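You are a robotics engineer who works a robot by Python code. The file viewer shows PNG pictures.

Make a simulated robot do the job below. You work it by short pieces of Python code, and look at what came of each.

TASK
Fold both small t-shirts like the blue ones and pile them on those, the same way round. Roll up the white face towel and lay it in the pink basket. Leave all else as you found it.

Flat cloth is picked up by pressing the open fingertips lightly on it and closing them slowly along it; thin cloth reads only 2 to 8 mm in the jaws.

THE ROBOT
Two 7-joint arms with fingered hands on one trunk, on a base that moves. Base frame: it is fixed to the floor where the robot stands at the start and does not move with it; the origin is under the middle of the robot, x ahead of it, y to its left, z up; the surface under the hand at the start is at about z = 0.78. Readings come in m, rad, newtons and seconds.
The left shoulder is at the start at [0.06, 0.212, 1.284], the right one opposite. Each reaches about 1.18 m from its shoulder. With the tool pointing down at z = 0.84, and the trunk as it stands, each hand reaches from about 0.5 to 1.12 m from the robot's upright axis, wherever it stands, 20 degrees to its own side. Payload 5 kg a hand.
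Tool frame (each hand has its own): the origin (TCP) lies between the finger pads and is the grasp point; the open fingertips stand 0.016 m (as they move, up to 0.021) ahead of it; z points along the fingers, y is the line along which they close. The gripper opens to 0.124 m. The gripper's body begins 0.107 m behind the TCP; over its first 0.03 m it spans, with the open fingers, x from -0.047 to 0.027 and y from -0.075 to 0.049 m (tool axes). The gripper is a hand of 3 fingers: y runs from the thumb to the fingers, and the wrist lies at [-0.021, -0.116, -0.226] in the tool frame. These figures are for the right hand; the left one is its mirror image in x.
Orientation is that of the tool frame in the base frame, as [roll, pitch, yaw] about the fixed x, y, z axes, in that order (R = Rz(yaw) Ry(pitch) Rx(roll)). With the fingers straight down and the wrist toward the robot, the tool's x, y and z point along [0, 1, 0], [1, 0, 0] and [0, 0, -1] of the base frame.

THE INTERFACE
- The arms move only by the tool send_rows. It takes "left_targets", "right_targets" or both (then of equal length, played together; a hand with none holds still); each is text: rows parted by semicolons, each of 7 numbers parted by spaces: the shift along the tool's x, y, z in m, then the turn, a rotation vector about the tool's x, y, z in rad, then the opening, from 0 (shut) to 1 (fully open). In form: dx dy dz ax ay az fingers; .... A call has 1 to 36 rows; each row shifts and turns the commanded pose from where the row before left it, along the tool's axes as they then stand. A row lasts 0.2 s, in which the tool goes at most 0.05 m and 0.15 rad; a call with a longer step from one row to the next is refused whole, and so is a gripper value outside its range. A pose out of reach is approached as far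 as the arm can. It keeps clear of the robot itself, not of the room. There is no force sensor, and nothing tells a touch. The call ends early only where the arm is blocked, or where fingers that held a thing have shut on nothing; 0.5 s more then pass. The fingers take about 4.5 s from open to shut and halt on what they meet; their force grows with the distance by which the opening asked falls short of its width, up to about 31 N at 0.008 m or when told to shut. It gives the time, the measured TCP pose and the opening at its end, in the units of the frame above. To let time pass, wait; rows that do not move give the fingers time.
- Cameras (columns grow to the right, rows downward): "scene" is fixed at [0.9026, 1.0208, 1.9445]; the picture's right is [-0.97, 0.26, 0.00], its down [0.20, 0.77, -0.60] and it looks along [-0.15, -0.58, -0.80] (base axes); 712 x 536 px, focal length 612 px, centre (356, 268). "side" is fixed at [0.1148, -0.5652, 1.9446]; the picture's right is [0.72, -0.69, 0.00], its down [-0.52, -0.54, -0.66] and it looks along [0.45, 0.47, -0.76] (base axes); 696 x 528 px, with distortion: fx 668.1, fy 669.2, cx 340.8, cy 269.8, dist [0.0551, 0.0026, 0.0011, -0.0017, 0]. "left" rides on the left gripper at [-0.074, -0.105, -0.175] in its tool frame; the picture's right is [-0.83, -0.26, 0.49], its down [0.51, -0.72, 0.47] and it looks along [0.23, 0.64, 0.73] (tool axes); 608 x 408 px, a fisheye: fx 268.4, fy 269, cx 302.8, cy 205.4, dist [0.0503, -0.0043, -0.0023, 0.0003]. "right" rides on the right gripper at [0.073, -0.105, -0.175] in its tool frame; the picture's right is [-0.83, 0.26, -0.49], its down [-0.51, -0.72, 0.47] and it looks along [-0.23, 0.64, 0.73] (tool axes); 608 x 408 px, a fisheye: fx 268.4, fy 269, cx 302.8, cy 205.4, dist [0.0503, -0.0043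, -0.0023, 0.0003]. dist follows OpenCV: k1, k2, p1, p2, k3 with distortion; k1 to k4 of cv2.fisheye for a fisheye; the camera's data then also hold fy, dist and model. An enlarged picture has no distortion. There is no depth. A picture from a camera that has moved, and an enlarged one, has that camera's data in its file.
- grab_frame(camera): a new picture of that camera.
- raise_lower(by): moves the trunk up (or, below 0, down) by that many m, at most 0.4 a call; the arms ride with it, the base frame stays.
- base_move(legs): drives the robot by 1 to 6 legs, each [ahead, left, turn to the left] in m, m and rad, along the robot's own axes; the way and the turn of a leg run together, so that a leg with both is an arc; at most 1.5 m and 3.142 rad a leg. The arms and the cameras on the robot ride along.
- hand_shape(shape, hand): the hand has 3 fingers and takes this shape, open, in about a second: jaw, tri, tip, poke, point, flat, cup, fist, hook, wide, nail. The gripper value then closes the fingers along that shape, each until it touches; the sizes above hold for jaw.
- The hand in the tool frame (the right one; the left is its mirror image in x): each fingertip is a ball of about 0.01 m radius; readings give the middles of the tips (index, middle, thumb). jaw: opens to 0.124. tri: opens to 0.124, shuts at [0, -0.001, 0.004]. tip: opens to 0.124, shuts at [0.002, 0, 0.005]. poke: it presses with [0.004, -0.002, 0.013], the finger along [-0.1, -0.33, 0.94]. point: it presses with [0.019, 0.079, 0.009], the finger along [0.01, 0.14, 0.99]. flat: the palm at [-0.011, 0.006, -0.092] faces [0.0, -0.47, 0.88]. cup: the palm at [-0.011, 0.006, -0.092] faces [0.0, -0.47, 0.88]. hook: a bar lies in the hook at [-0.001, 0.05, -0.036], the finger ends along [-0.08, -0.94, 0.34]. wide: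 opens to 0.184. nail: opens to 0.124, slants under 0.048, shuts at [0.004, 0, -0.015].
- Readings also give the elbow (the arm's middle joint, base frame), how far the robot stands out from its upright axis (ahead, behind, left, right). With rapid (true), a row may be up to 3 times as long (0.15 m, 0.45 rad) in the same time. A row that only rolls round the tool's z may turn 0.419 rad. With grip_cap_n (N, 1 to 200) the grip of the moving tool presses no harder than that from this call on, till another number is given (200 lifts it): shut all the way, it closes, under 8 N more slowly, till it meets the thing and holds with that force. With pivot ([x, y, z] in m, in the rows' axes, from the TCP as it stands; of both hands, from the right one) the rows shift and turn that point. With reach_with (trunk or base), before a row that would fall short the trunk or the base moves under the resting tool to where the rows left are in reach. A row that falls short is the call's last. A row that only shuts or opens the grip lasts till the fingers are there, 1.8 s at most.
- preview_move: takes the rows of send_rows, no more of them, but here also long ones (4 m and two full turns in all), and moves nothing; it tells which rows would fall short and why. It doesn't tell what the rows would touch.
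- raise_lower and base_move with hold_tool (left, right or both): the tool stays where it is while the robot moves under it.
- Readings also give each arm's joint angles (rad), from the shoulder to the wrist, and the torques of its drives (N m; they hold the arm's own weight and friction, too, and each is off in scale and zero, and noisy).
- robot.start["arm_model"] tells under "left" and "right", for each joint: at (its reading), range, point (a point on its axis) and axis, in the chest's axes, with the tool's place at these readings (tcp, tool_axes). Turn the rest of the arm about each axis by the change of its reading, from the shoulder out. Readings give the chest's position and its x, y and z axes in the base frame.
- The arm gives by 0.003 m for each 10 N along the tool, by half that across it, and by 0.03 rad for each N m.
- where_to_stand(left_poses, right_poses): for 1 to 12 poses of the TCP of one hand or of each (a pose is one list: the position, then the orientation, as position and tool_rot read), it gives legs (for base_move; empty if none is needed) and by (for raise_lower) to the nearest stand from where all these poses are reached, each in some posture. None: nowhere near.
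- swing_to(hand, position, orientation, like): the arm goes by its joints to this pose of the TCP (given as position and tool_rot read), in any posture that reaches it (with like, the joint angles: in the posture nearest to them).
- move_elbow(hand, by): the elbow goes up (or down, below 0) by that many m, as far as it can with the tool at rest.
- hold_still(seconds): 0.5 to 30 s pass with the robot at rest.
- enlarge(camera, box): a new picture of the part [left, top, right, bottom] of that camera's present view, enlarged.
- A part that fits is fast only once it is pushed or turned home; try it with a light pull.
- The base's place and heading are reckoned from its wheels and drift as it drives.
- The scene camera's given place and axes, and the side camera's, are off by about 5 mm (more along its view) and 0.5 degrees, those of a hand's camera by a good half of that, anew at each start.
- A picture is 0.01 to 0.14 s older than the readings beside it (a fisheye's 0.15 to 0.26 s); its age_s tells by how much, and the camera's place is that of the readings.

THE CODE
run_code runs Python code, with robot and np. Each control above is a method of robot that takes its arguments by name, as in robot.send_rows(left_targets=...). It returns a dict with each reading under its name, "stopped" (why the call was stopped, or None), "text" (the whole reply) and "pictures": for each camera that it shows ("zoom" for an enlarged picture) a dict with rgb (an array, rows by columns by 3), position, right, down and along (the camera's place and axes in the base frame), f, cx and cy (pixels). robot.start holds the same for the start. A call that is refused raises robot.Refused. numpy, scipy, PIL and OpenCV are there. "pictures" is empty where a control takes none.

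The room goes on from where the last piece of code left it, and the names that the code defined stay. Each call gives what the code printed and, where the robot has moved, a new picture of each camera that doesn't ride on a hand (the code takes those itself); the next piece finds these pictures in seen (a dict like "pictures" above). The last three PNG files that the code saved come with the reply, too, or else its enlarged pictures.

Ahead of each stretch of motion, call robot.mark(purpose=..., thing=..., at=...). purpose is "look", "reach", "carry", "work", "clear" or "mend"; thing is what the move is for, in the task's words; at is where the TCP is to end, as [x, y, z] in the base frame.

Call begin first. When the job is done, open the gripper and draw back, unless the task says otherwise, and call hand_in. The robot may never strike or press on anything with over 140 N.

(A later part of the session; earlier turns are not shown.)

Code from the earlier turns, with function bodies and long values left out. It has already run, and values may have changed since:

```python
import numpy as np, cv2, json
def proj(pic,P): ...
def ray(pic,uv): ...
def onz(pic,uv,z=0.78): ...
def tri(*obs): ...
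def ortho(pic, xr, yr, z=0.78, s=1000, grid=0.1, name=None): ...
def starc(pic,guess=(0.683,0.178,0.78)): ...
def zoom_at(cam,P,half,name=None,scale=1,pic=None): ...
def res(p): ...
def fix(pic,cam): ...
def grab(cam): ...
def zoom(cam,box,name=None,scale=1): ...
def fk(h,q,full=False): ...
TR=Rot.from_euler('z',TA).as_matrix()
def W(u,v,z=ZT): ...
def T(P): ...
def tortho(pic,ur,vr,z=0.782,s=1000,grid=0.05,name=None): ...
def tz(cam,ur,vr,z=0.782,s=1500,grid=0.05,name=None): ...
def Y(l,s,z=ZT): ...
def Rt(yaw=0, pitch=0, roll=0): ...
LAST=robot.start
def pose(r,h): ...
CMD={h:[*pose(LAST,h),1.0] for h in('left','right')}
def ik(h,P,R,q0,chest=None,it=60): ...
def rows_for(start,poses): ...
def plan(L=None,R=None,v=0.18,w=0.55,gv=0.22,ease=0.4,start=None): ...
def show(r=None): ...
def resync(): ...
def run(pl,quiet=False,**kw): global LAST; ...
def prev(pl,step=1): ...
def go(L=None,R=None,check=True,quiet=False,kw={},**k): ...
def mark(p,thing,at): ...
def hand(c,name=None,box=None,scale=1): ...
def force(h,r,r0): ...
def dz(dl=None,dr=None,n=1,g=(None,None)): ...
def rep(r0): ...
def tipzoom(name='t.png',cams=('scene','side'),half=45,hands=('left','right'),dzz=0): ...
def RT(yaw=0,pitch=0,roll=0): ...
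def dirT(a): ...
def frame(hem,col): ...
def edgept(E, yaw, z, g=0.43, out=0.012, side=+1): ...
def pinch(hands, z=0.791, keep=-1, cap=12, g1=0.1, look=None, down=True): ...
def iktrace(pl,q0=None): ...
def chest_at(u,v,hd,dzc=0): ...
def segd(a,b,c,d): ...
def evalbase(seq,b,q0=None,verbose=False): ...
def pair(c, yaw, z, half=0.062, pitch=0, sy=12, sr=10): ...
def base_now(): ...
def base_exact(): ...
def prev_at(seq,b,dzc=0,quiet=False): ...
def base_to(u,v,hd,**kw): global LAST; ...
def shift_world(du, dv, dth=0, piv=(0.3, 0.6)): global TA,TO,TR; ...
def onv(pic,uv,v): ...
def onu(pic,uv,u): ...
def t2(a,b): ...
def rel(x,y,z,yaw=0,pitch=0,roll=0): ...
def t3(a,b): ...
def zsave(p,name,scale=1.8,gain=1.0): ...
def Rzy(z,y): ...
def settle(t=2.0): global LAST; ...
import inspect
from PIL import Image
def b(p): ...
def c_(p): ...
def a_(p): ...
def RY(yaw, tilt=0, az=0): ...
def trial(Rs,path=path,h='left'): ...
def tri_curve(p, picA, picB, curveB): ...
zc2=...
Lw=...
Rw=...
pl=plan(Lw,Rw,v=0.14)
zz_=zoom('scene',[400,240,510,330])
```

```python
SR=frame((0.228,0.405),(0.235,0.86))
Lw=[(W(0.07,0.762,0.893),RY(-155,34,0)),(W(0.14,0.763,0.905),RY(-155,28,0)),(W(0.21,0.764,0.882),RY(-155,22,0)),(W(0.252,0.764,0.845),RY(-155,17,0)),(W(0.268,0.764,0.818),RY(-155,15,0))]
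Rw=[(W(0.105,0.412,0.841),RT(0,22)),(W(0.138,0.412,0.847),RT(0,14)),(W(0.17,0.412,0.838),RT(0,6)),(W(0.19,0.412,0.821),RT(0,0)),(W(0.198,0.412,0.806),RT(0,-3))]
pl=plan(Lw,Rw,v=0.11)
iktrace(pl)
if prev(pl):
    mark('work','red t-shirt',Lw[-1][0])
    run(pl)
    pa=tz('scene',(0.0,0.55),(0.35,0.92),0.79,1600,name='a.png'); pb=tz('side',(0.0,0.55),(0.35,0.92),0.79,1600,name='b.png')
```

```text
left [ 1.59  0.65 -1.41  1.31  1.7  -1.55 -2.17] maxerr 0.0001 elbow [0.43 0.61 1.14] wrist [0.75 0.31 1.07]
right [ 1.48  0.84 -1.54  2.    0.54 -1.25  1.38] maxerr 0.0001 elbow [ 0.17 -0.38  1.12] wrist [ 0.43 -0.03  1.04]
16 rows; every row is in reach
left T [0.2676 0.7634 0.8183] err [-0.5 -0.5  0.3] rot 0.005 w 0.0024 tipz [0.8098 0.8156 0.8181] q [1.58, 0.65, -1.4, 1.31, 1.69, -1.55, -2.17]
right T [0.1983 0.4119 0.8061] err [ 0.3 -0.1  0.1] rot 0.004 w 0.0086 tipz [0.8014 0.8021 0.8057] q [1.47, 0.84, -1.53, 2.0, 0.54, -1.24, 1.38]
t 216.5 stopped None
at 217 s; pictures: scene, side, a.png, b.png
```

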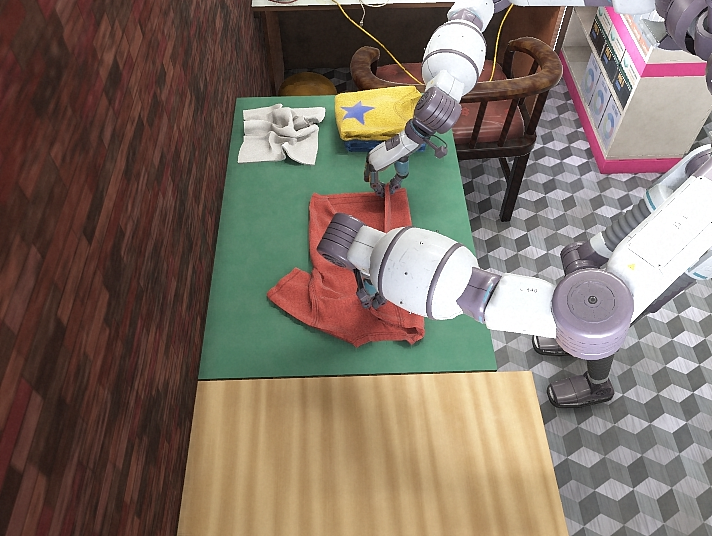

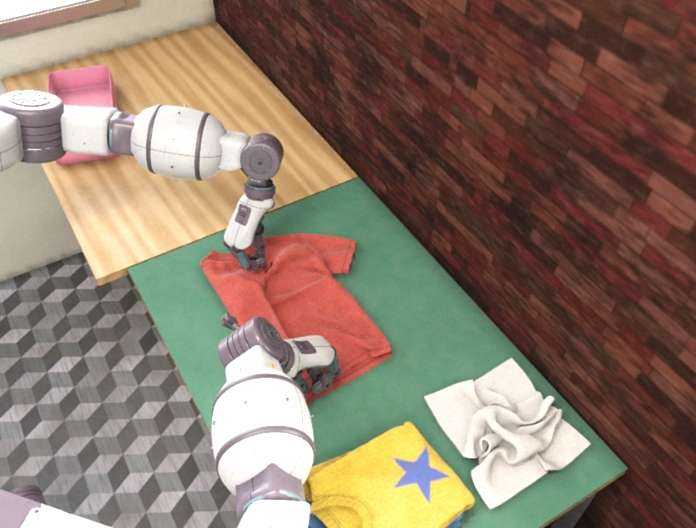

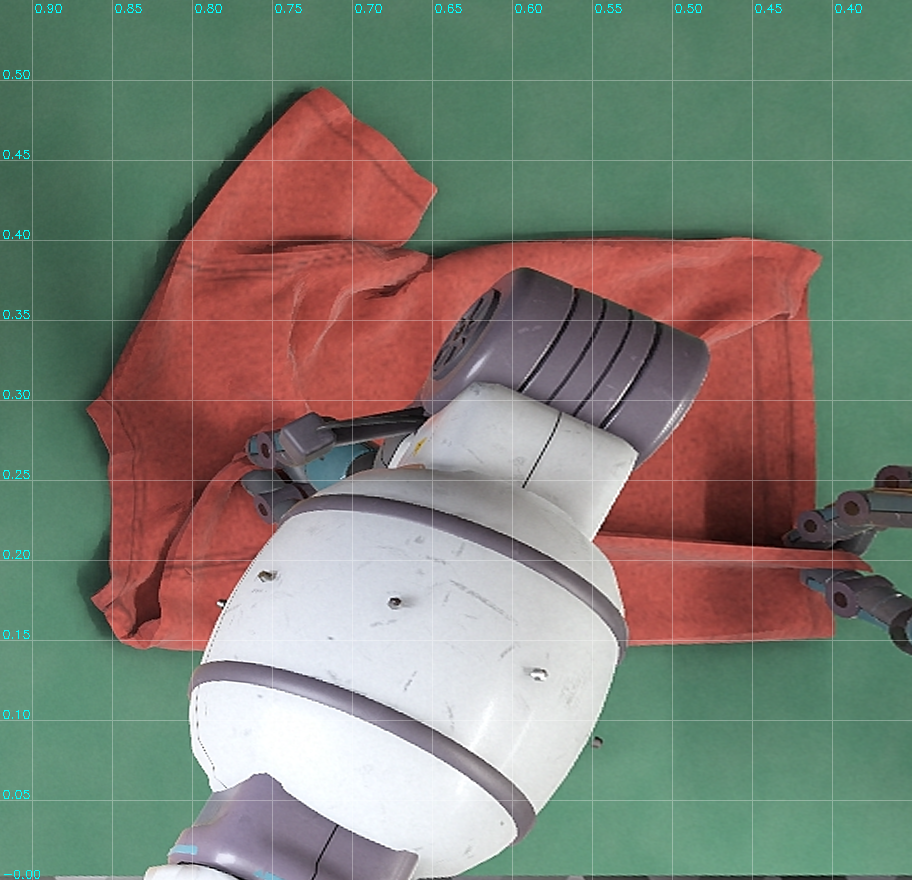

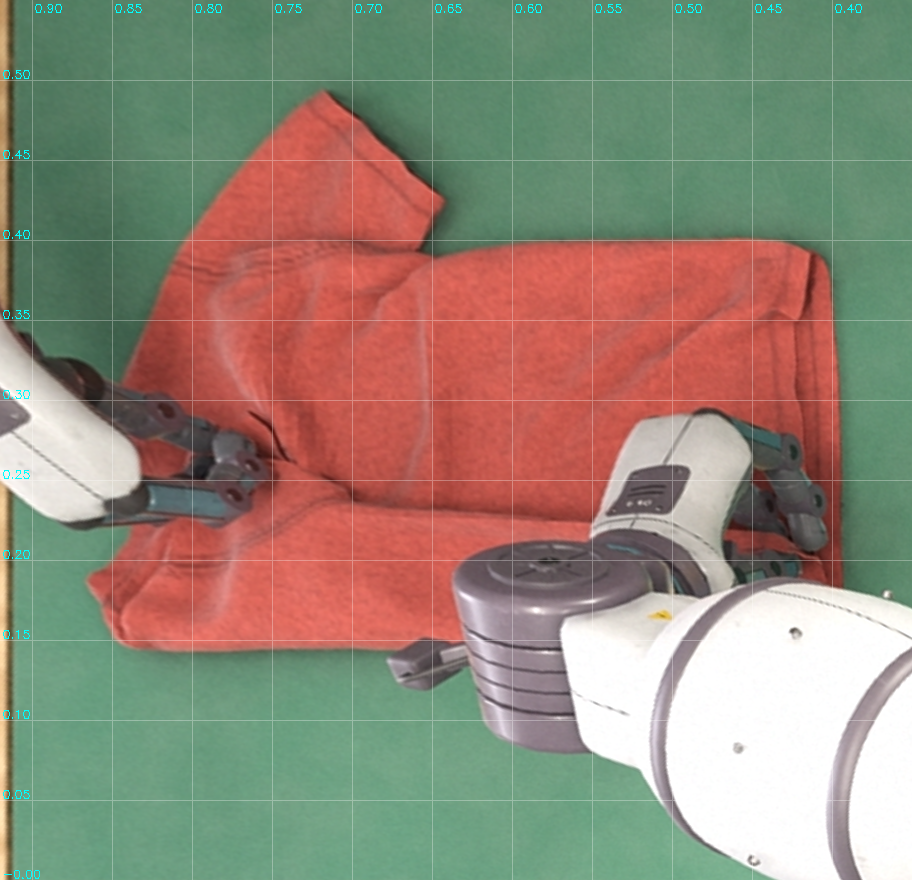

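```python
PL,RL,_=CMD['left'];PR,RR,_=CMD['right']
du=lambda a,b=0,c=0: TR@np.array([a,b,c])
mark('clear','red t-shirt',PL+du(0.04,0,0.05))
go([(PL+du(0.018,0.004,0.0),None,0.26)],[(PR+du(0.016,0,0.0),None,0.30)],gv=0.25,ease=0.01,check=False,quiet=True)
gL=edgept((0.495,0.717),0,0.83,0.43,0.006,+1); gR=edgept((0.397,0.428),0,0.83,0.37,0.012,+1)
print(T(gL),T(gR))
Lw=[(PL+du(0.04,0.004,0.012),RY(-150,15,0),0.3),(W(0.335,0.76,0.875),RY(-125,12,0),0.36),(W(0.41,0.735,0.885),RY(-60,8,0),0.43),(gL,RT(0,0),0.43)]
Rw=[(PR+du(0.034,0,0.008),RT(0,-3),0.33),(W(0.262,0.414,0.85),RT(0,0),0.37),(W(0.32,0.422,0.86),RT(0,0),0.37),(gR,RT(0,0),0.37)]
pl=plan(Lw,Rw,v=0.14,w=0.7); iktrace(pl)
if prev(pl):
    mark('reach','red t-shirt far sleeve and hem corner',gL)
    run(pl)
    pa=tz('scene',(0.05,0.55),(0.35,0.92),0.788,1600,name='a.png'); pb=tz('side',(0.05,0.55),(0.35,0.92),0.788,1600,name='b.png')
    tipzoom('c.png',cams=('hand',),half=45,dzz=-0.03)
```

```text
[0.46434 0.717   0.83   ] [0.37606 0.428   0.83   ]
left [ 1.58  0.52 -1.39  1.19  0.82 -0.93  0.79] maxerr 0.0001 elbow [0.45 0.56 1.13] wrist [0.76 0.25 1.06]
right [ 1.58  0.65 -1.49  1.56  0.67 -1.09  1.16] maxerr 0.0002 elbow [ 0.25 -0.32  1.14] wrist [ 0.6  -0.05  1.06]
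22 rows; every row is in reach
left T [0.4641 0.7171 0.8313] err [-0.2  0.1  1.3] rot 0.005 w 0.0513 tipz [0.8263 0.826  0.8284] q [1.58, 0.52, -1.39, 1.19, 0.82, -0.93, 0.8]
right T [0.3772 0.4283 0.8294] err [ 1.2  0.1 -0.6] rot 0.002 w 0.0462 tipz [0.8244 0.8246 0.8263] q [1.58, 0.65, -1.49, 1.55, 0.67, -1.09, 1.16]
t 223.8 stopped None
at 224 s; pictures: scene, side, a.png, b.png, c.png
```

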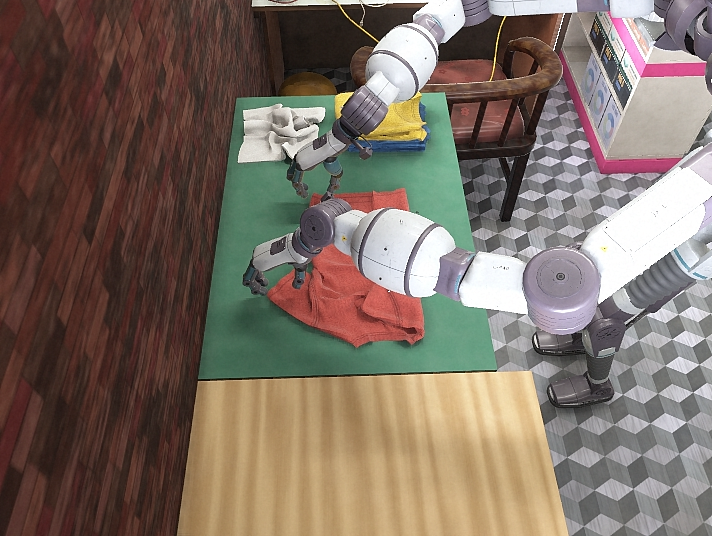

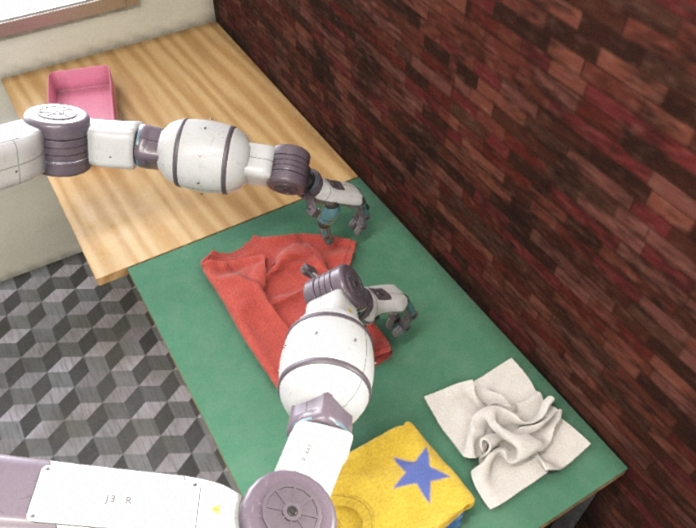

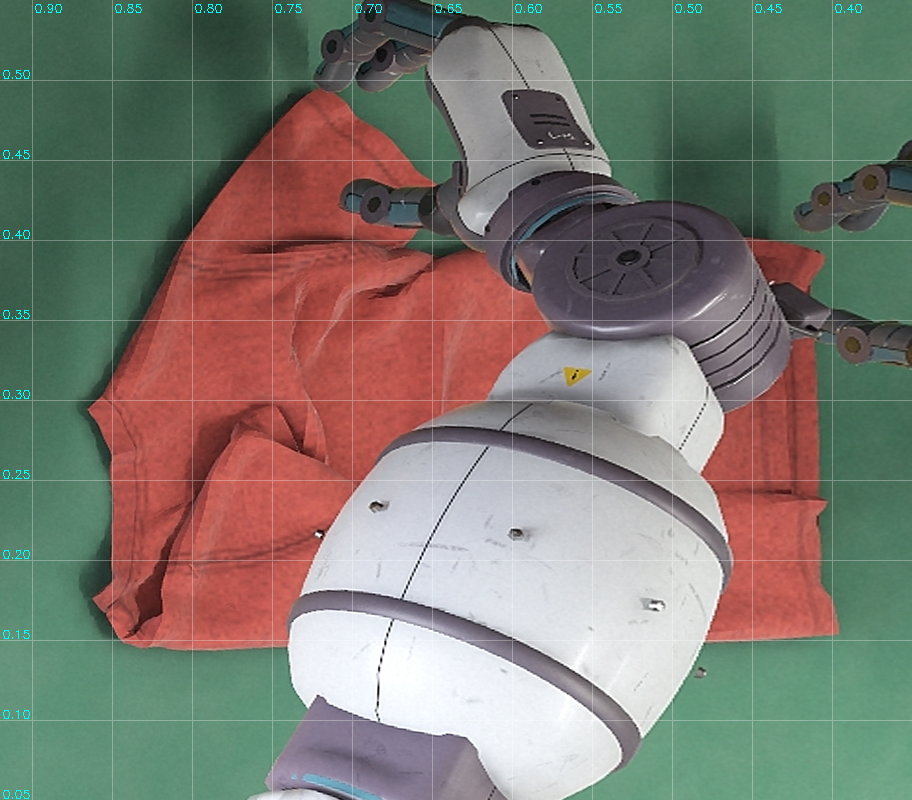

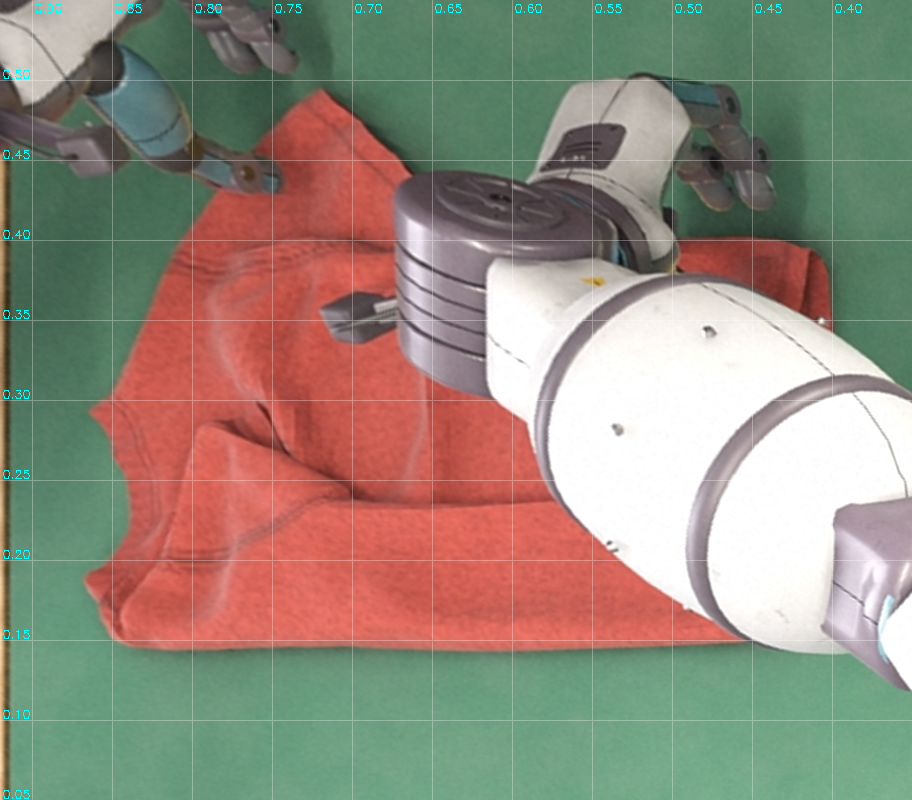

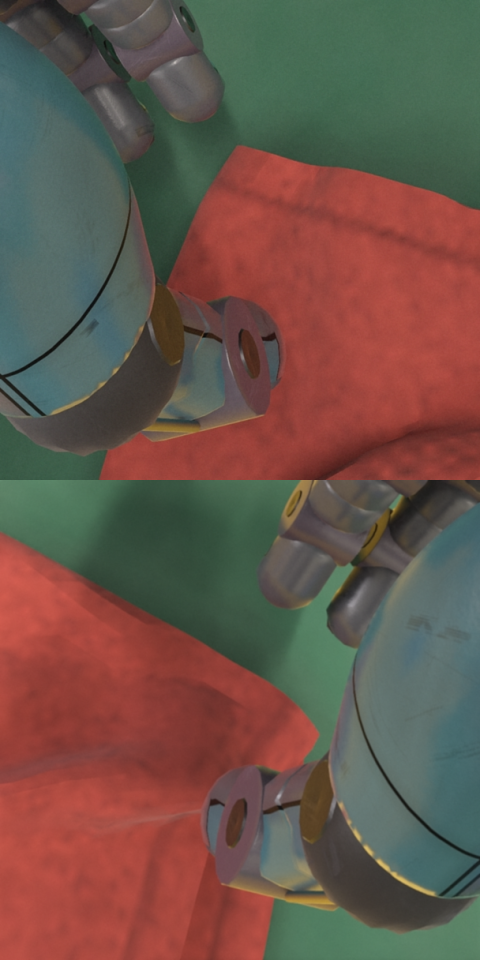

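```python
def landing(name,hands=('left','right'),half=0.08,z=0.783,shift={}):
    ims=[]
    for h in hands:
        P,R=pose(LAST,h);tips=P+np.array(LAST[h+'_fingertips'])@R.T+shift.get(h,0);c=T(P)
        p=zoom_at(h,np.r_[P[:2],z],95,pic=grab(h))
        tortho(p,(c[0]-half,c[0]+half),(c[1]-half,c[1]+half),z,4000,0.02,'tmp.png')
        im=np.array(Image.open('tmp.png').convert('RGB'))
        for t in tips:
            t=T(t);cv2.circle(im,(int((c[1]+half-t[1])*4000),int((c[0]+half-t[0])*4000)),40,(255,255,0),2)
        ims.append(im)
    hh=min(i.shape[0] for i in ims)
    Image.fromarray(np.hstack([i[:hh] for i in ims])).save(name)
landing('a.png',shift={'right':du(0.004,0.008)})
```

```text
at 224 s; pictures: tmp.png, a.png
```

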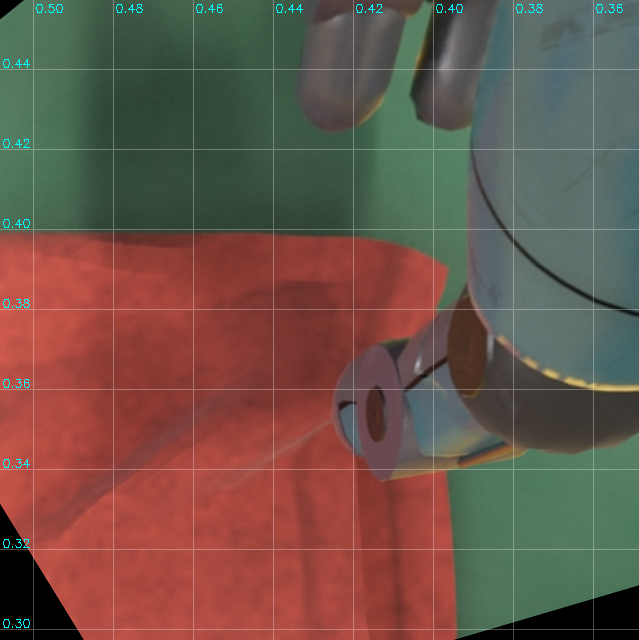

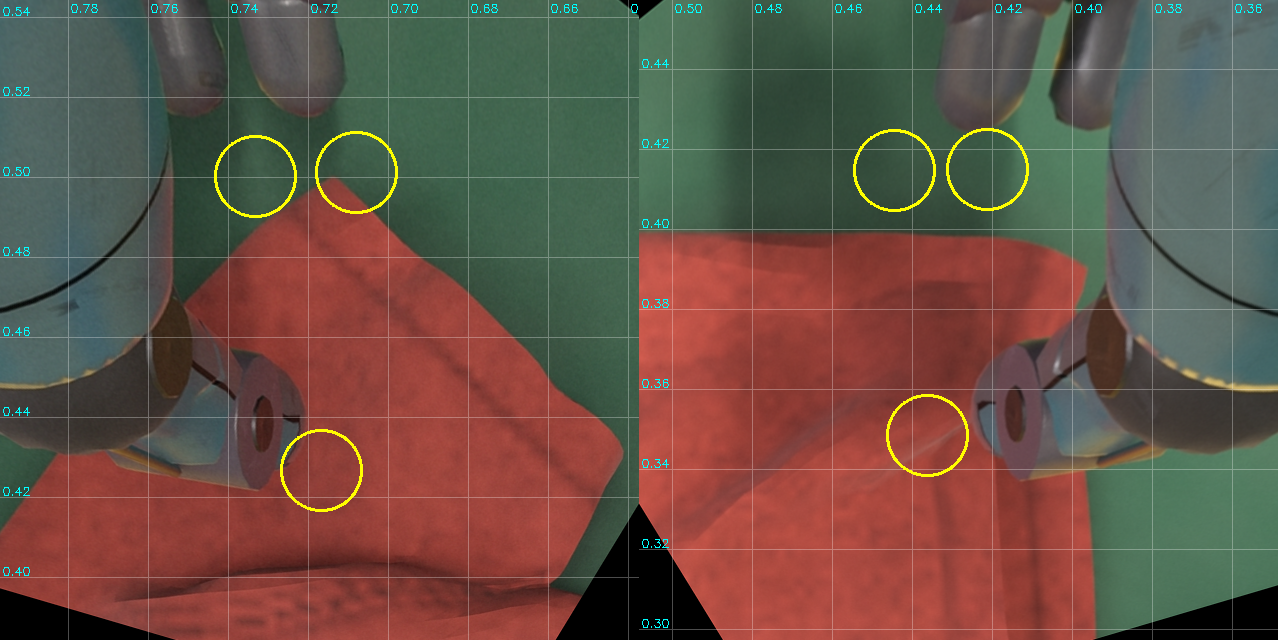

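```python
r0=LAST
tl=CMD['left'][0]+du(0.007,-0.005); tr_=CMD['right'][0]+du(0.002,0.006)
a1=tl.copy();a1[2]=0.805;b1=tr_.copy();b1[2]=0.805;a2=tl.copy();a2[2]=0.7912;b2=tr_.copy();b2[2]=0.7918
go([(a1,RT(0,-1)),(a2,)],[(b1,RT(0,-3)),(b2,)],v=[0.07,0.04],check=False,quiet=True);rep(r0)
pinch(('left','right'),keep=-1,cap=12,down=False,look='a.png')
tipzoom('b.png',cams=('scene','side','hand'),half=35)
```

```text
left cmd 0.7912 z 0.7942 tips [0.7893 0.7884 0.7919] w 0.0521 F [1.  0.2 3.1] [-2.55 -0.44 -2.89 -0.07  0.26 -0.34  0.05]
right cmd 0.7918 z 0.7918 tips [0.7851 0.7853 0.7904] w 0.0462 F [-0.5 -0.2  2. ] [-0.76 -0.33 -1.71 -0.39  0.32 -0.13 -0.01]
left T [0.4501 0.7121 0.7937] err [-0.7  0.3  2.5] rot 0.002 w 0.0046 tipz [0.7896 0.7917 0.7912] q [1.54, 0.51, -1.4, 1.18, 0.79, -0.91, 0.82]
right T [0.3624 0.4335 0.7912] err [ 0.9 -0.8 -0.6] rot 0.005 w 0.0054 tipz [0.787  0.7868 0.7897] q [1.54, 0.63, -1.5, 1.52, 0.68, -1.07, 1.16]
t 230.5 stopped None
at 231 s; pictures: scene, side, a.png, b.png
```

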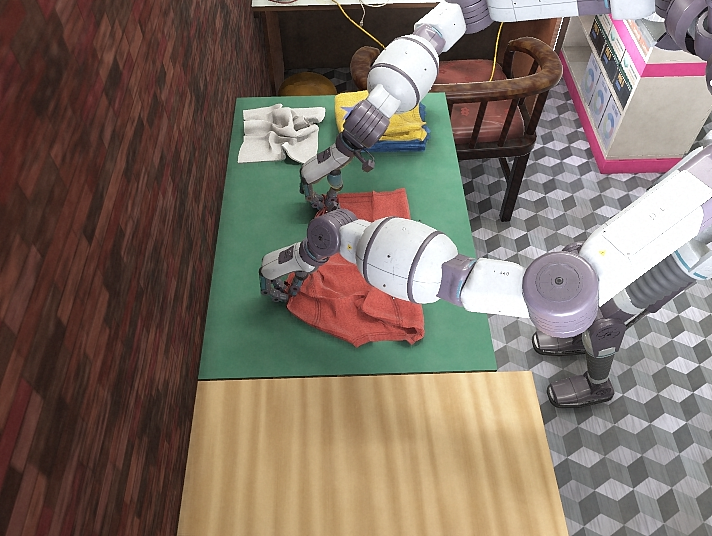

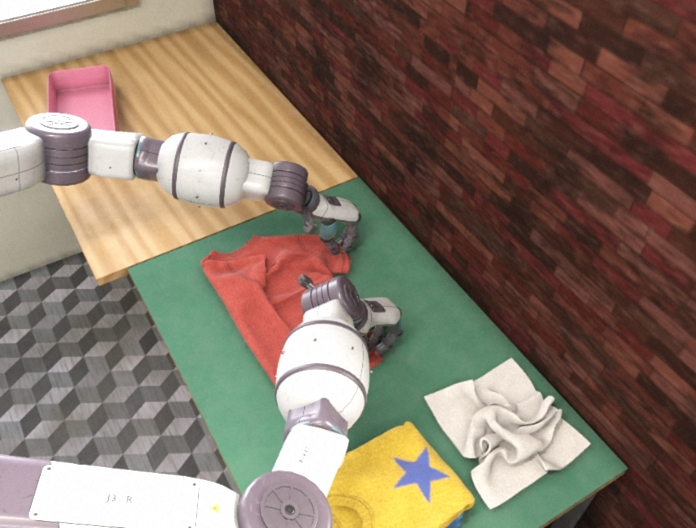

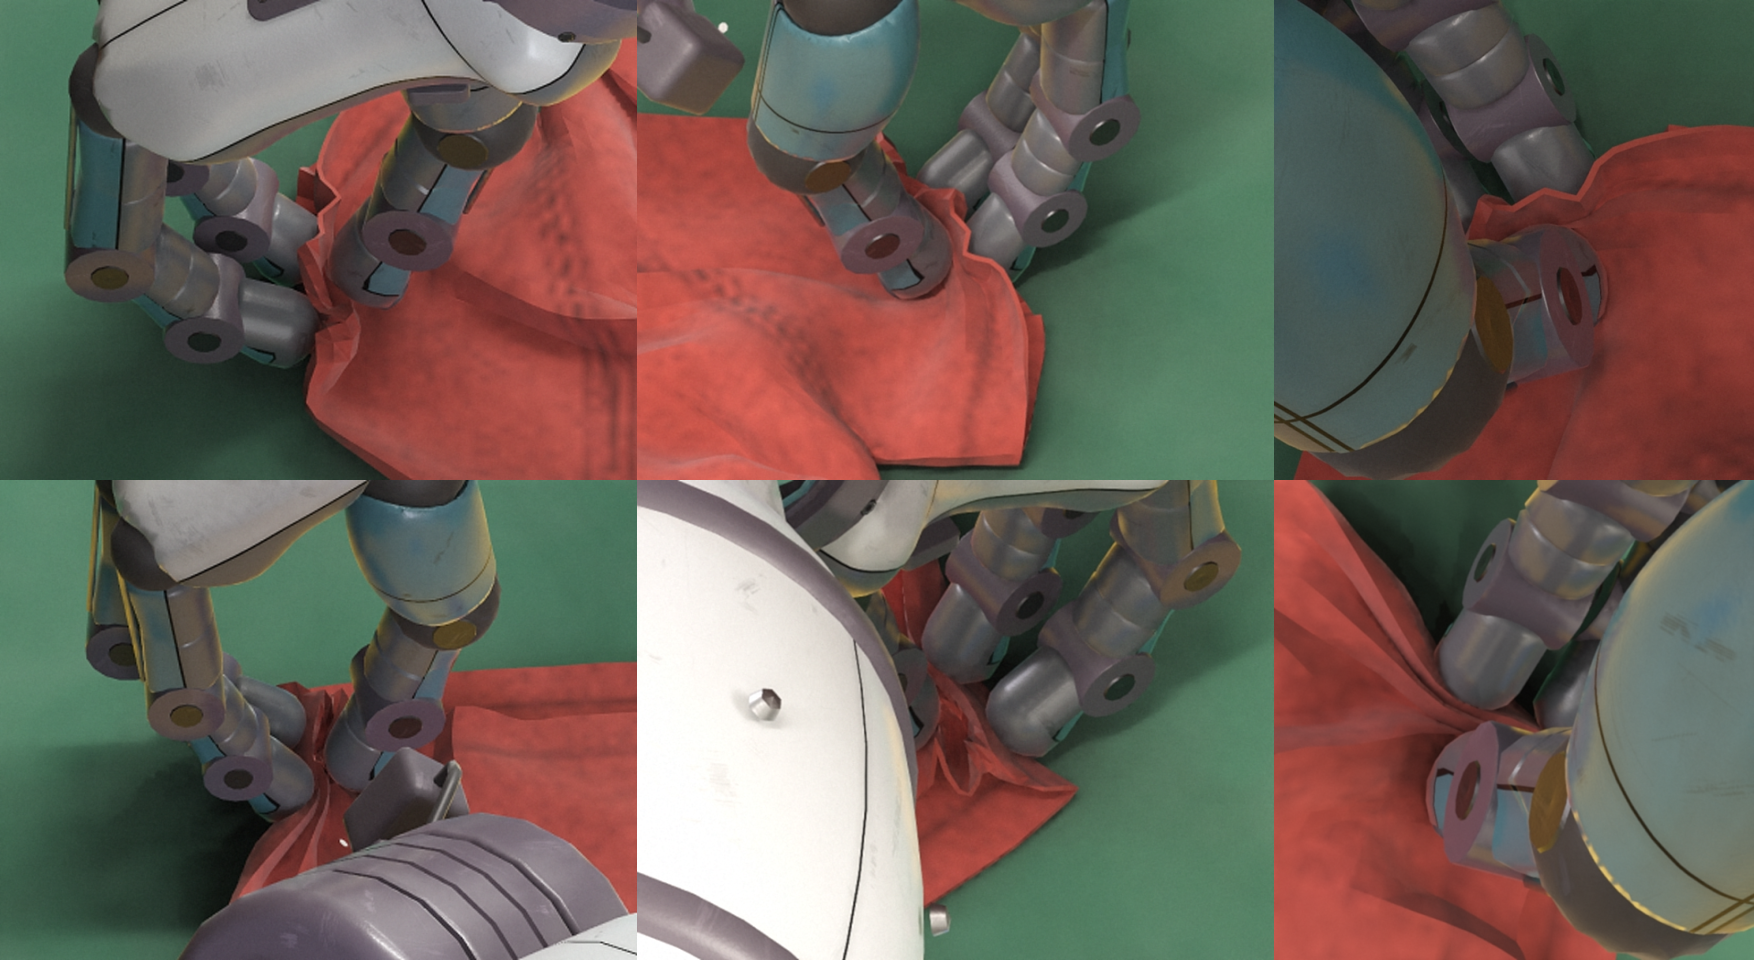

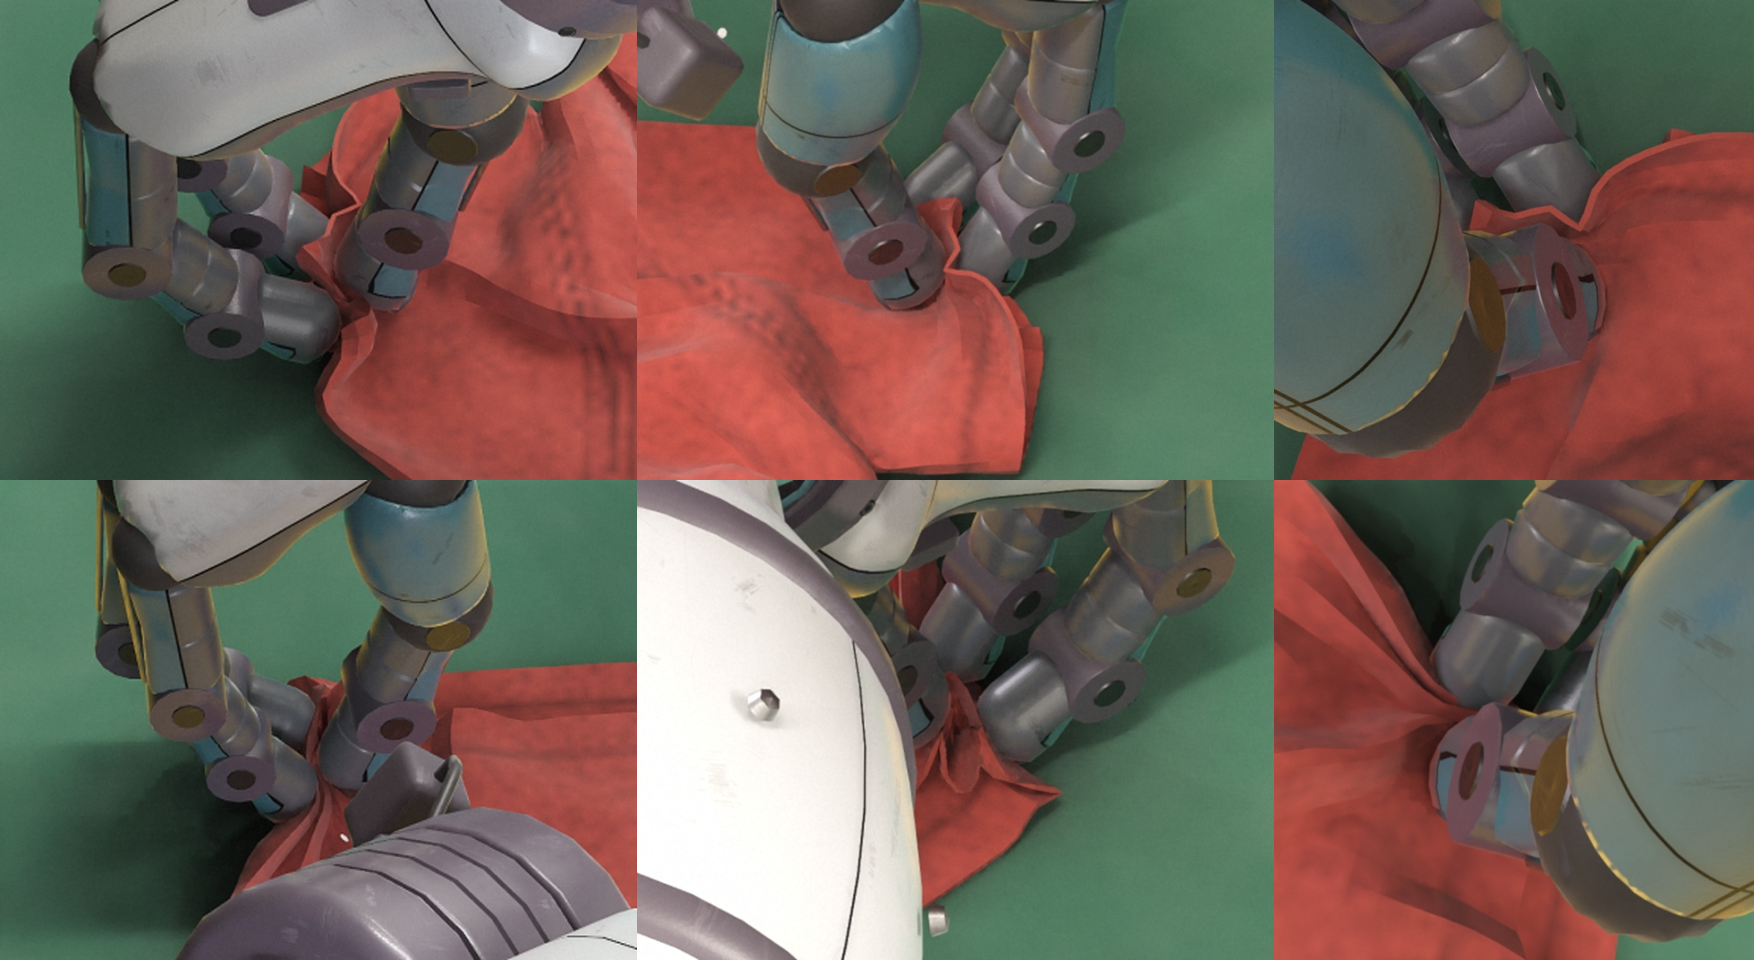

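```python
Lw=[(W(0.441,0.713,0.83),RT(0,-1)),(W(0.402,0.714,0.873),RT(0,-2)),(W(0.337,0.715,0.893),RT(0,-4)),(W(0.277,0.716,0.87),RT(0,-6)),(W(0.244,0.716,0.838),RT(0,-8)),(W(0.233,0.716,0.82),RT(0,-8))]
Rw=[(W(0.36,0.433,0.808),RT(0,-3)),(W(0.347,0.433,0.82),RT(0,-4)),(W(0.33,0.432,0.825),RT(0,-5)),(W(0.313,0.432,0.821),RT(0,-6)),(W(0.303,0.431,0.813),RT(0,-8)),(W(0.298,0.431,0.806),RT(0,-8))]
pl=plan(Lw,Rw,v=0.11)
if prev(pl):
    mark('work','red t-shirt',Lw[-1][0])
    run(pl)
    pa=tz('scene',(0.05,0.55),(0.35,0.92),0.792,1600,name='a.png'); pb=tz('side',(0.05,0.55),(0.35,0.92),0.792,1600,name='b.png')
```

```text
16 rows; every row is in reach
left T [0.2328 0.7156 0.8208] err [-0.3 -0.3  0.8] rot 0.006 w 0.0035 tipz [0.8149 0.8176 0.8201] q [1.48, 0.83, -1.42, 1.85, 0.75, -1.19, 1.09]
right T [0.2993 0.4307 0.805 ] err [ 1.2 -0.6 -1. ] rot 0.006 w 0.0051 tipz [0.7998 0.7993 0.8037] q [1.56, 0.7, -1.51, 1.68, 0.76, -1.18, 1.19]
t 234.8 stopped None
at 235 s; pictures: scene, side, a.png, b.png
```

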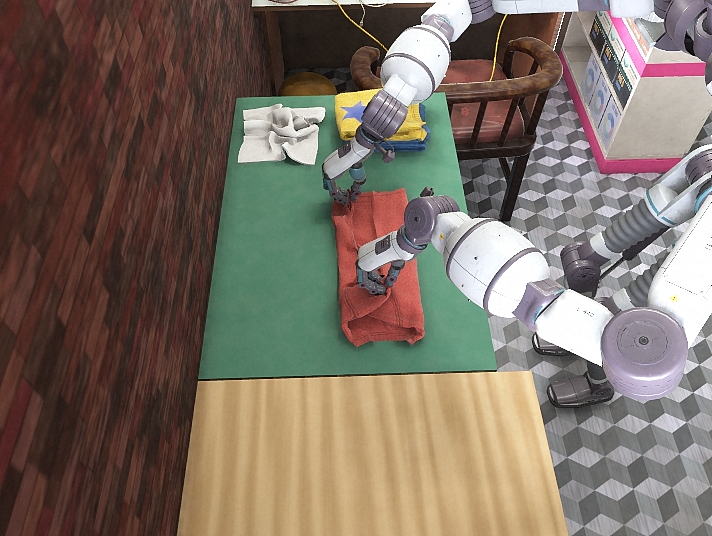

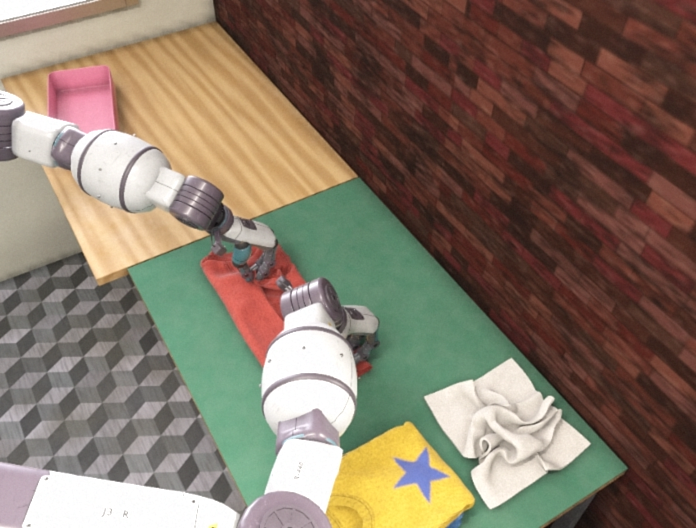

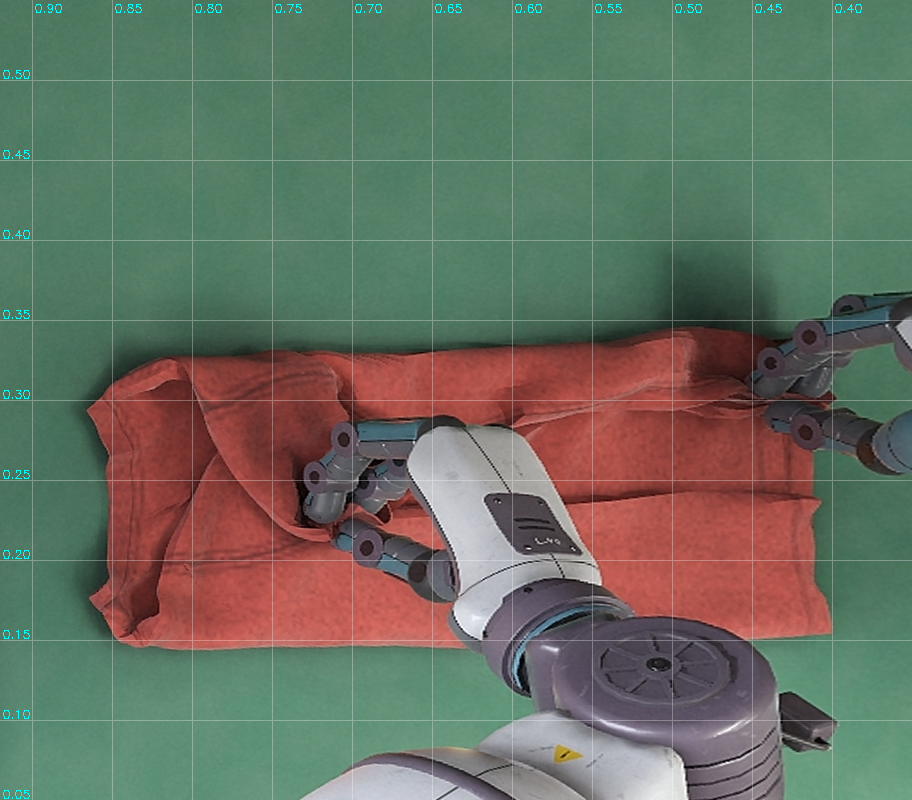

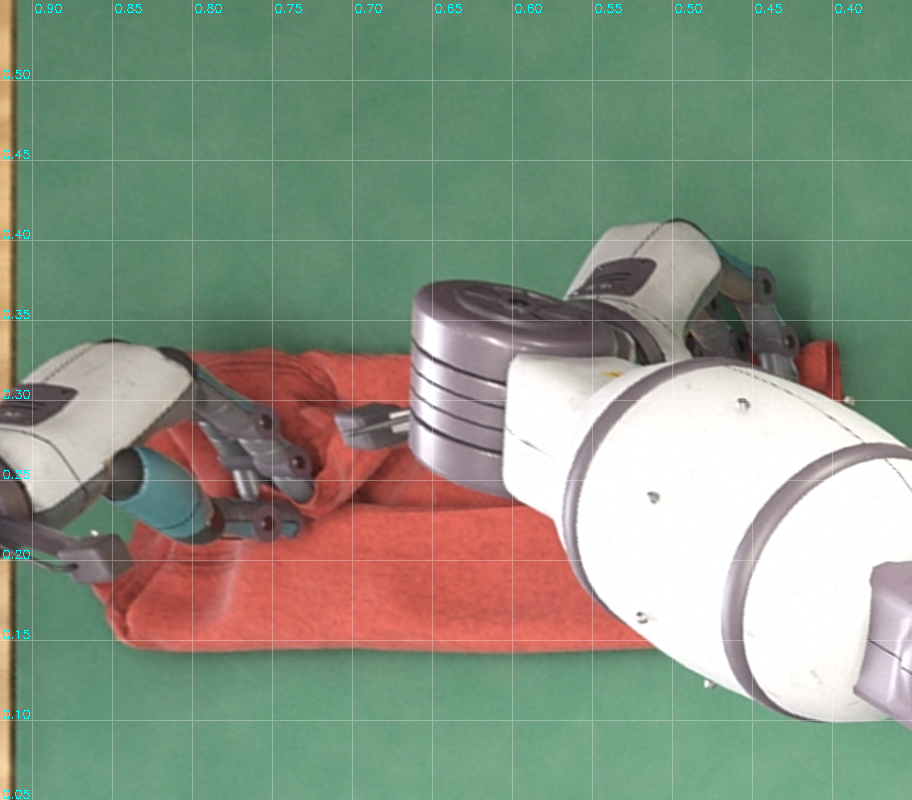

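```python
PL,RL,_=CMD['left'];PR,RR,_=CMD['right']
mark('work','red t-shirt',PR+du(-0.012))
go(R=[(PR+du(-0.012,0,0.0),)],v=0.04,check=False,quiet=True,ease=0.1)
PR=CMD['right'][0]
mark('clear','red t-shirt',PL+du(-0.04,0,0.05))
go([(PL+du(-0.016,0,0.0),None,0.26)],[(PR+du(-0.016,0,0.0),None,0.27)],gv=0.25,ease=0.01,check=False,quiet=True)
gL=edgept((0.178,0.397),-90,0.84,0.48,0.013,+1); gR=edgept((0.31,0.395),90,0.84,0.48,0.013,-1)
print(T(gL),T(gR))
Lw=[(PL+du(-0.045,0,0.002),None,0.3),(W(0.175,0.705,0.86),RT(-12,-4),0.36),(W(0.165,0.58,0.885),RT(-55,0),0.48),(gL,RT(-90,0),0.48)]
Rw=[(PR+du(-0.045,0,0.001),None,0.3),(W(0.245,0.431,0.845),RT(12,-4),0.36),(W(0.295,0.425,0.865),RT(55,0),0.48),(gR,RT(90,0),0.48)]
pl=plan(Lw,Rw,v=[0.06,0.12,0.16,0.16],w=0.65); iktrace(pl)
if prev(pl):
    mark('reach','red t-shirt hem',gL)
    run(pl)
    pa=tz('scene',(0.05,0.45),(0.33,0.92),0.79,1700,name='a.png'); pb=tz('side',(0.05,0.45),(0.33,0.92),0.79,1700,name='b.png')
    landing('c.png')
```

```text
[0.178   0.42376 0.84   ] [0.31    0.42176 0.84   ]
left [ 1.62  0.44 -1.57  1.62  1.57 -0.86 -0.55] maxerr 0.0002 elbow [0.46 0.52 1.13] wrist [0.57 0.09 1.07]
right [ 1.63  0.69 -1.49  1.35  1.91 -1.   -1.08] maxerr 0.0002 elbow [ 0.24 -0.33  1.16] wrist [ 0.64 -0.17  1.07]
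18 rows; every row is in reach
left T [0.1779 0.4227 0.8416] err [-0.4 -1.   1.6] rot 0.004 w 0.0578 tipz [0.8364 0.8362 0.8381] q [1.62, 0.44, -1.56, 1.62, 1.57, -0.87, -0.55]
right T [0.3107 0.4209 0.8395] err [ 0.5 -1.  -0.5] rot 0.007 w 0.0591 tipz [0.8352 0.8349 0.8362] q [1.61, 0.7, -1.46, 1.35, 1.9, -1.01, -1.08]
t 241.6 stopped None
at 242 s; pictures: scene, side, b.png, tmp.png, c.png
```

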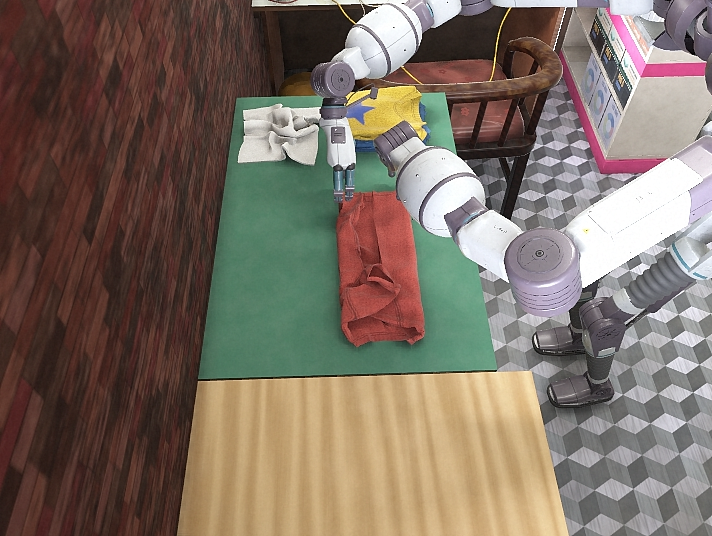

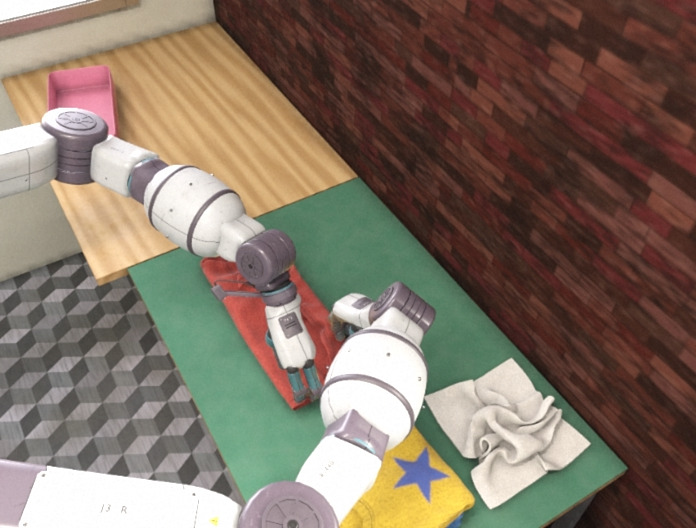

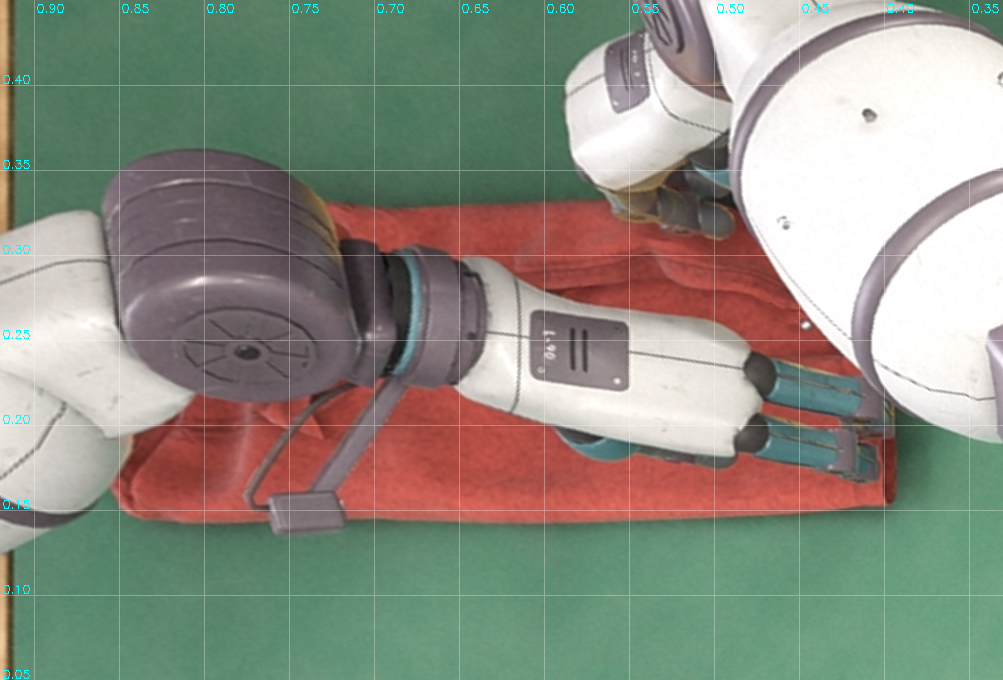

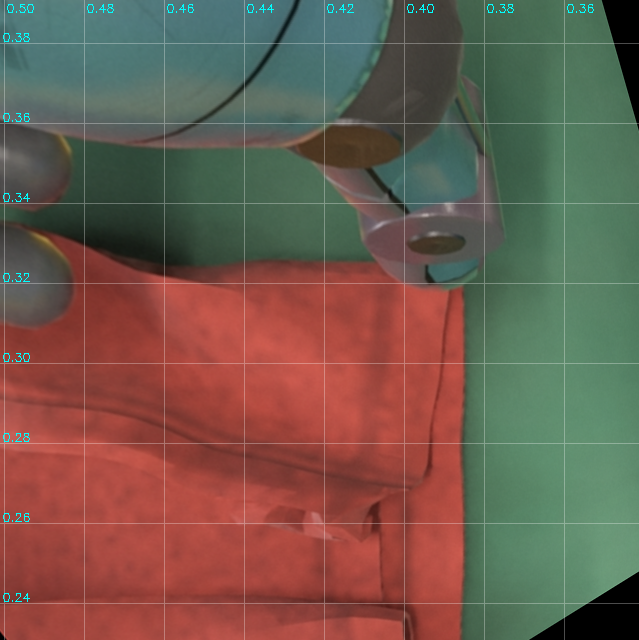

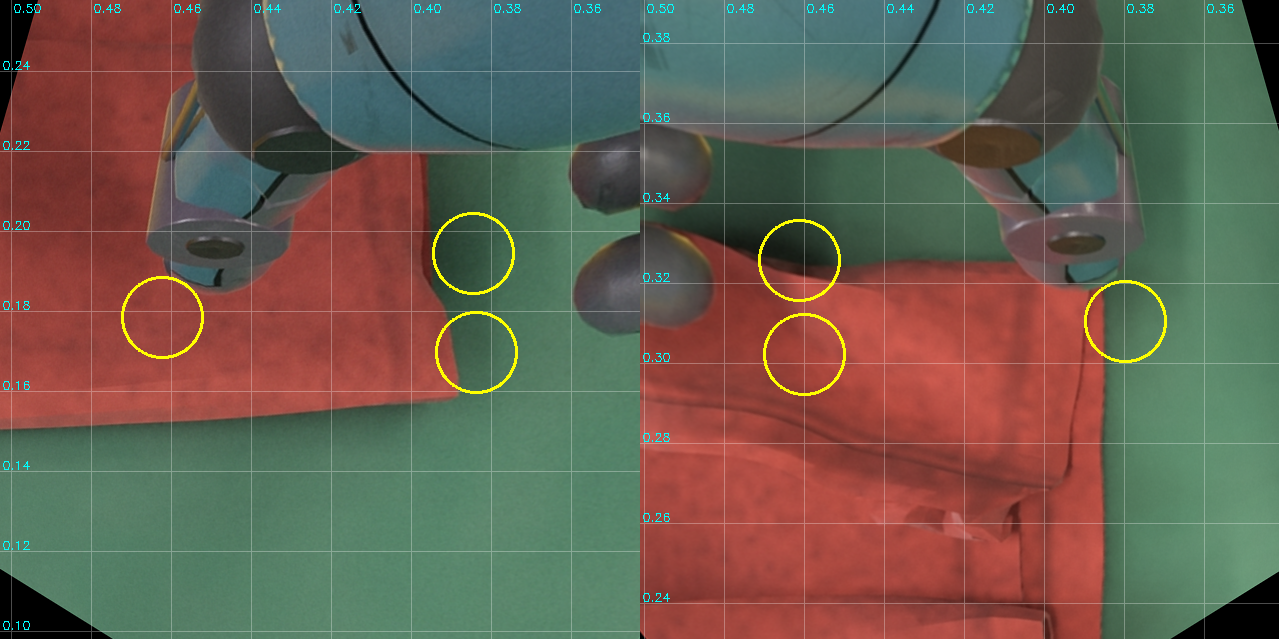

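```python
r0=LAST
tl=CMD['left'][0]+du(-0.001,-0.003); tr_=CMD['right'][0]+du(-0.008,-0.009)
a1=tl.copy();a1[2]=0.81;b1=tr_.copy();b1[2]=0.81;a2=tl.copy();a2[2]=0.7925;b2=tr_.copy();b2[2]=0.7918
mark('reach','red t-shirt hem',a2)
go([(a1,RT(-90,-3.5)),(a2,)],[(b1,RT(90,5)),(b2,)],v=[0.07,0.04],check=False,quiet=True);rep(r0)
pinch(('left','right'),keep={'left':-1,'right':+1},cap=12,down=False)
tipzoom('b.png',cams=('scene','side','hand'),half=35)
```

```text
left cmd 0.7925 z 0.7964 tips [0.7889 0.7889 0.7944] w 0.0586 F [1.4 0.4 7.4] [-5.23  0.05 -3.65 -0.63 -0.14 -0.9  -0.25]
right cmd 0.7918 z 0.7946 tips [0.7935 0.7931 0.7878] w 0.0594 F [3.5 1.4 6.8] [-7.27  2.24 -3.74 -0.66 -0.54 -0.27 -0.14]
left T [0.177  0.4437 0.795 ] err [-0.1 -0.6  2.5] rot 0.005 w 0.0124 tipz [0.7899 0.7917 0.7935] q [1.59, 0.44, -1.6, 1.59, 1.52, -0.87, -0.56]
right T [0.3034 0.4362 0.7918] err [ 1.4 -0.5 -0. ] rot 0.003 w 0.0124 tipz [0.79   0.7896 0.7897] q [1.52, 0.67, -1.42, 1.29, 1.96, -0.96, -1.19]
t 246.7 stopped None
at 247 s; pictures: scene, side, b.png
```

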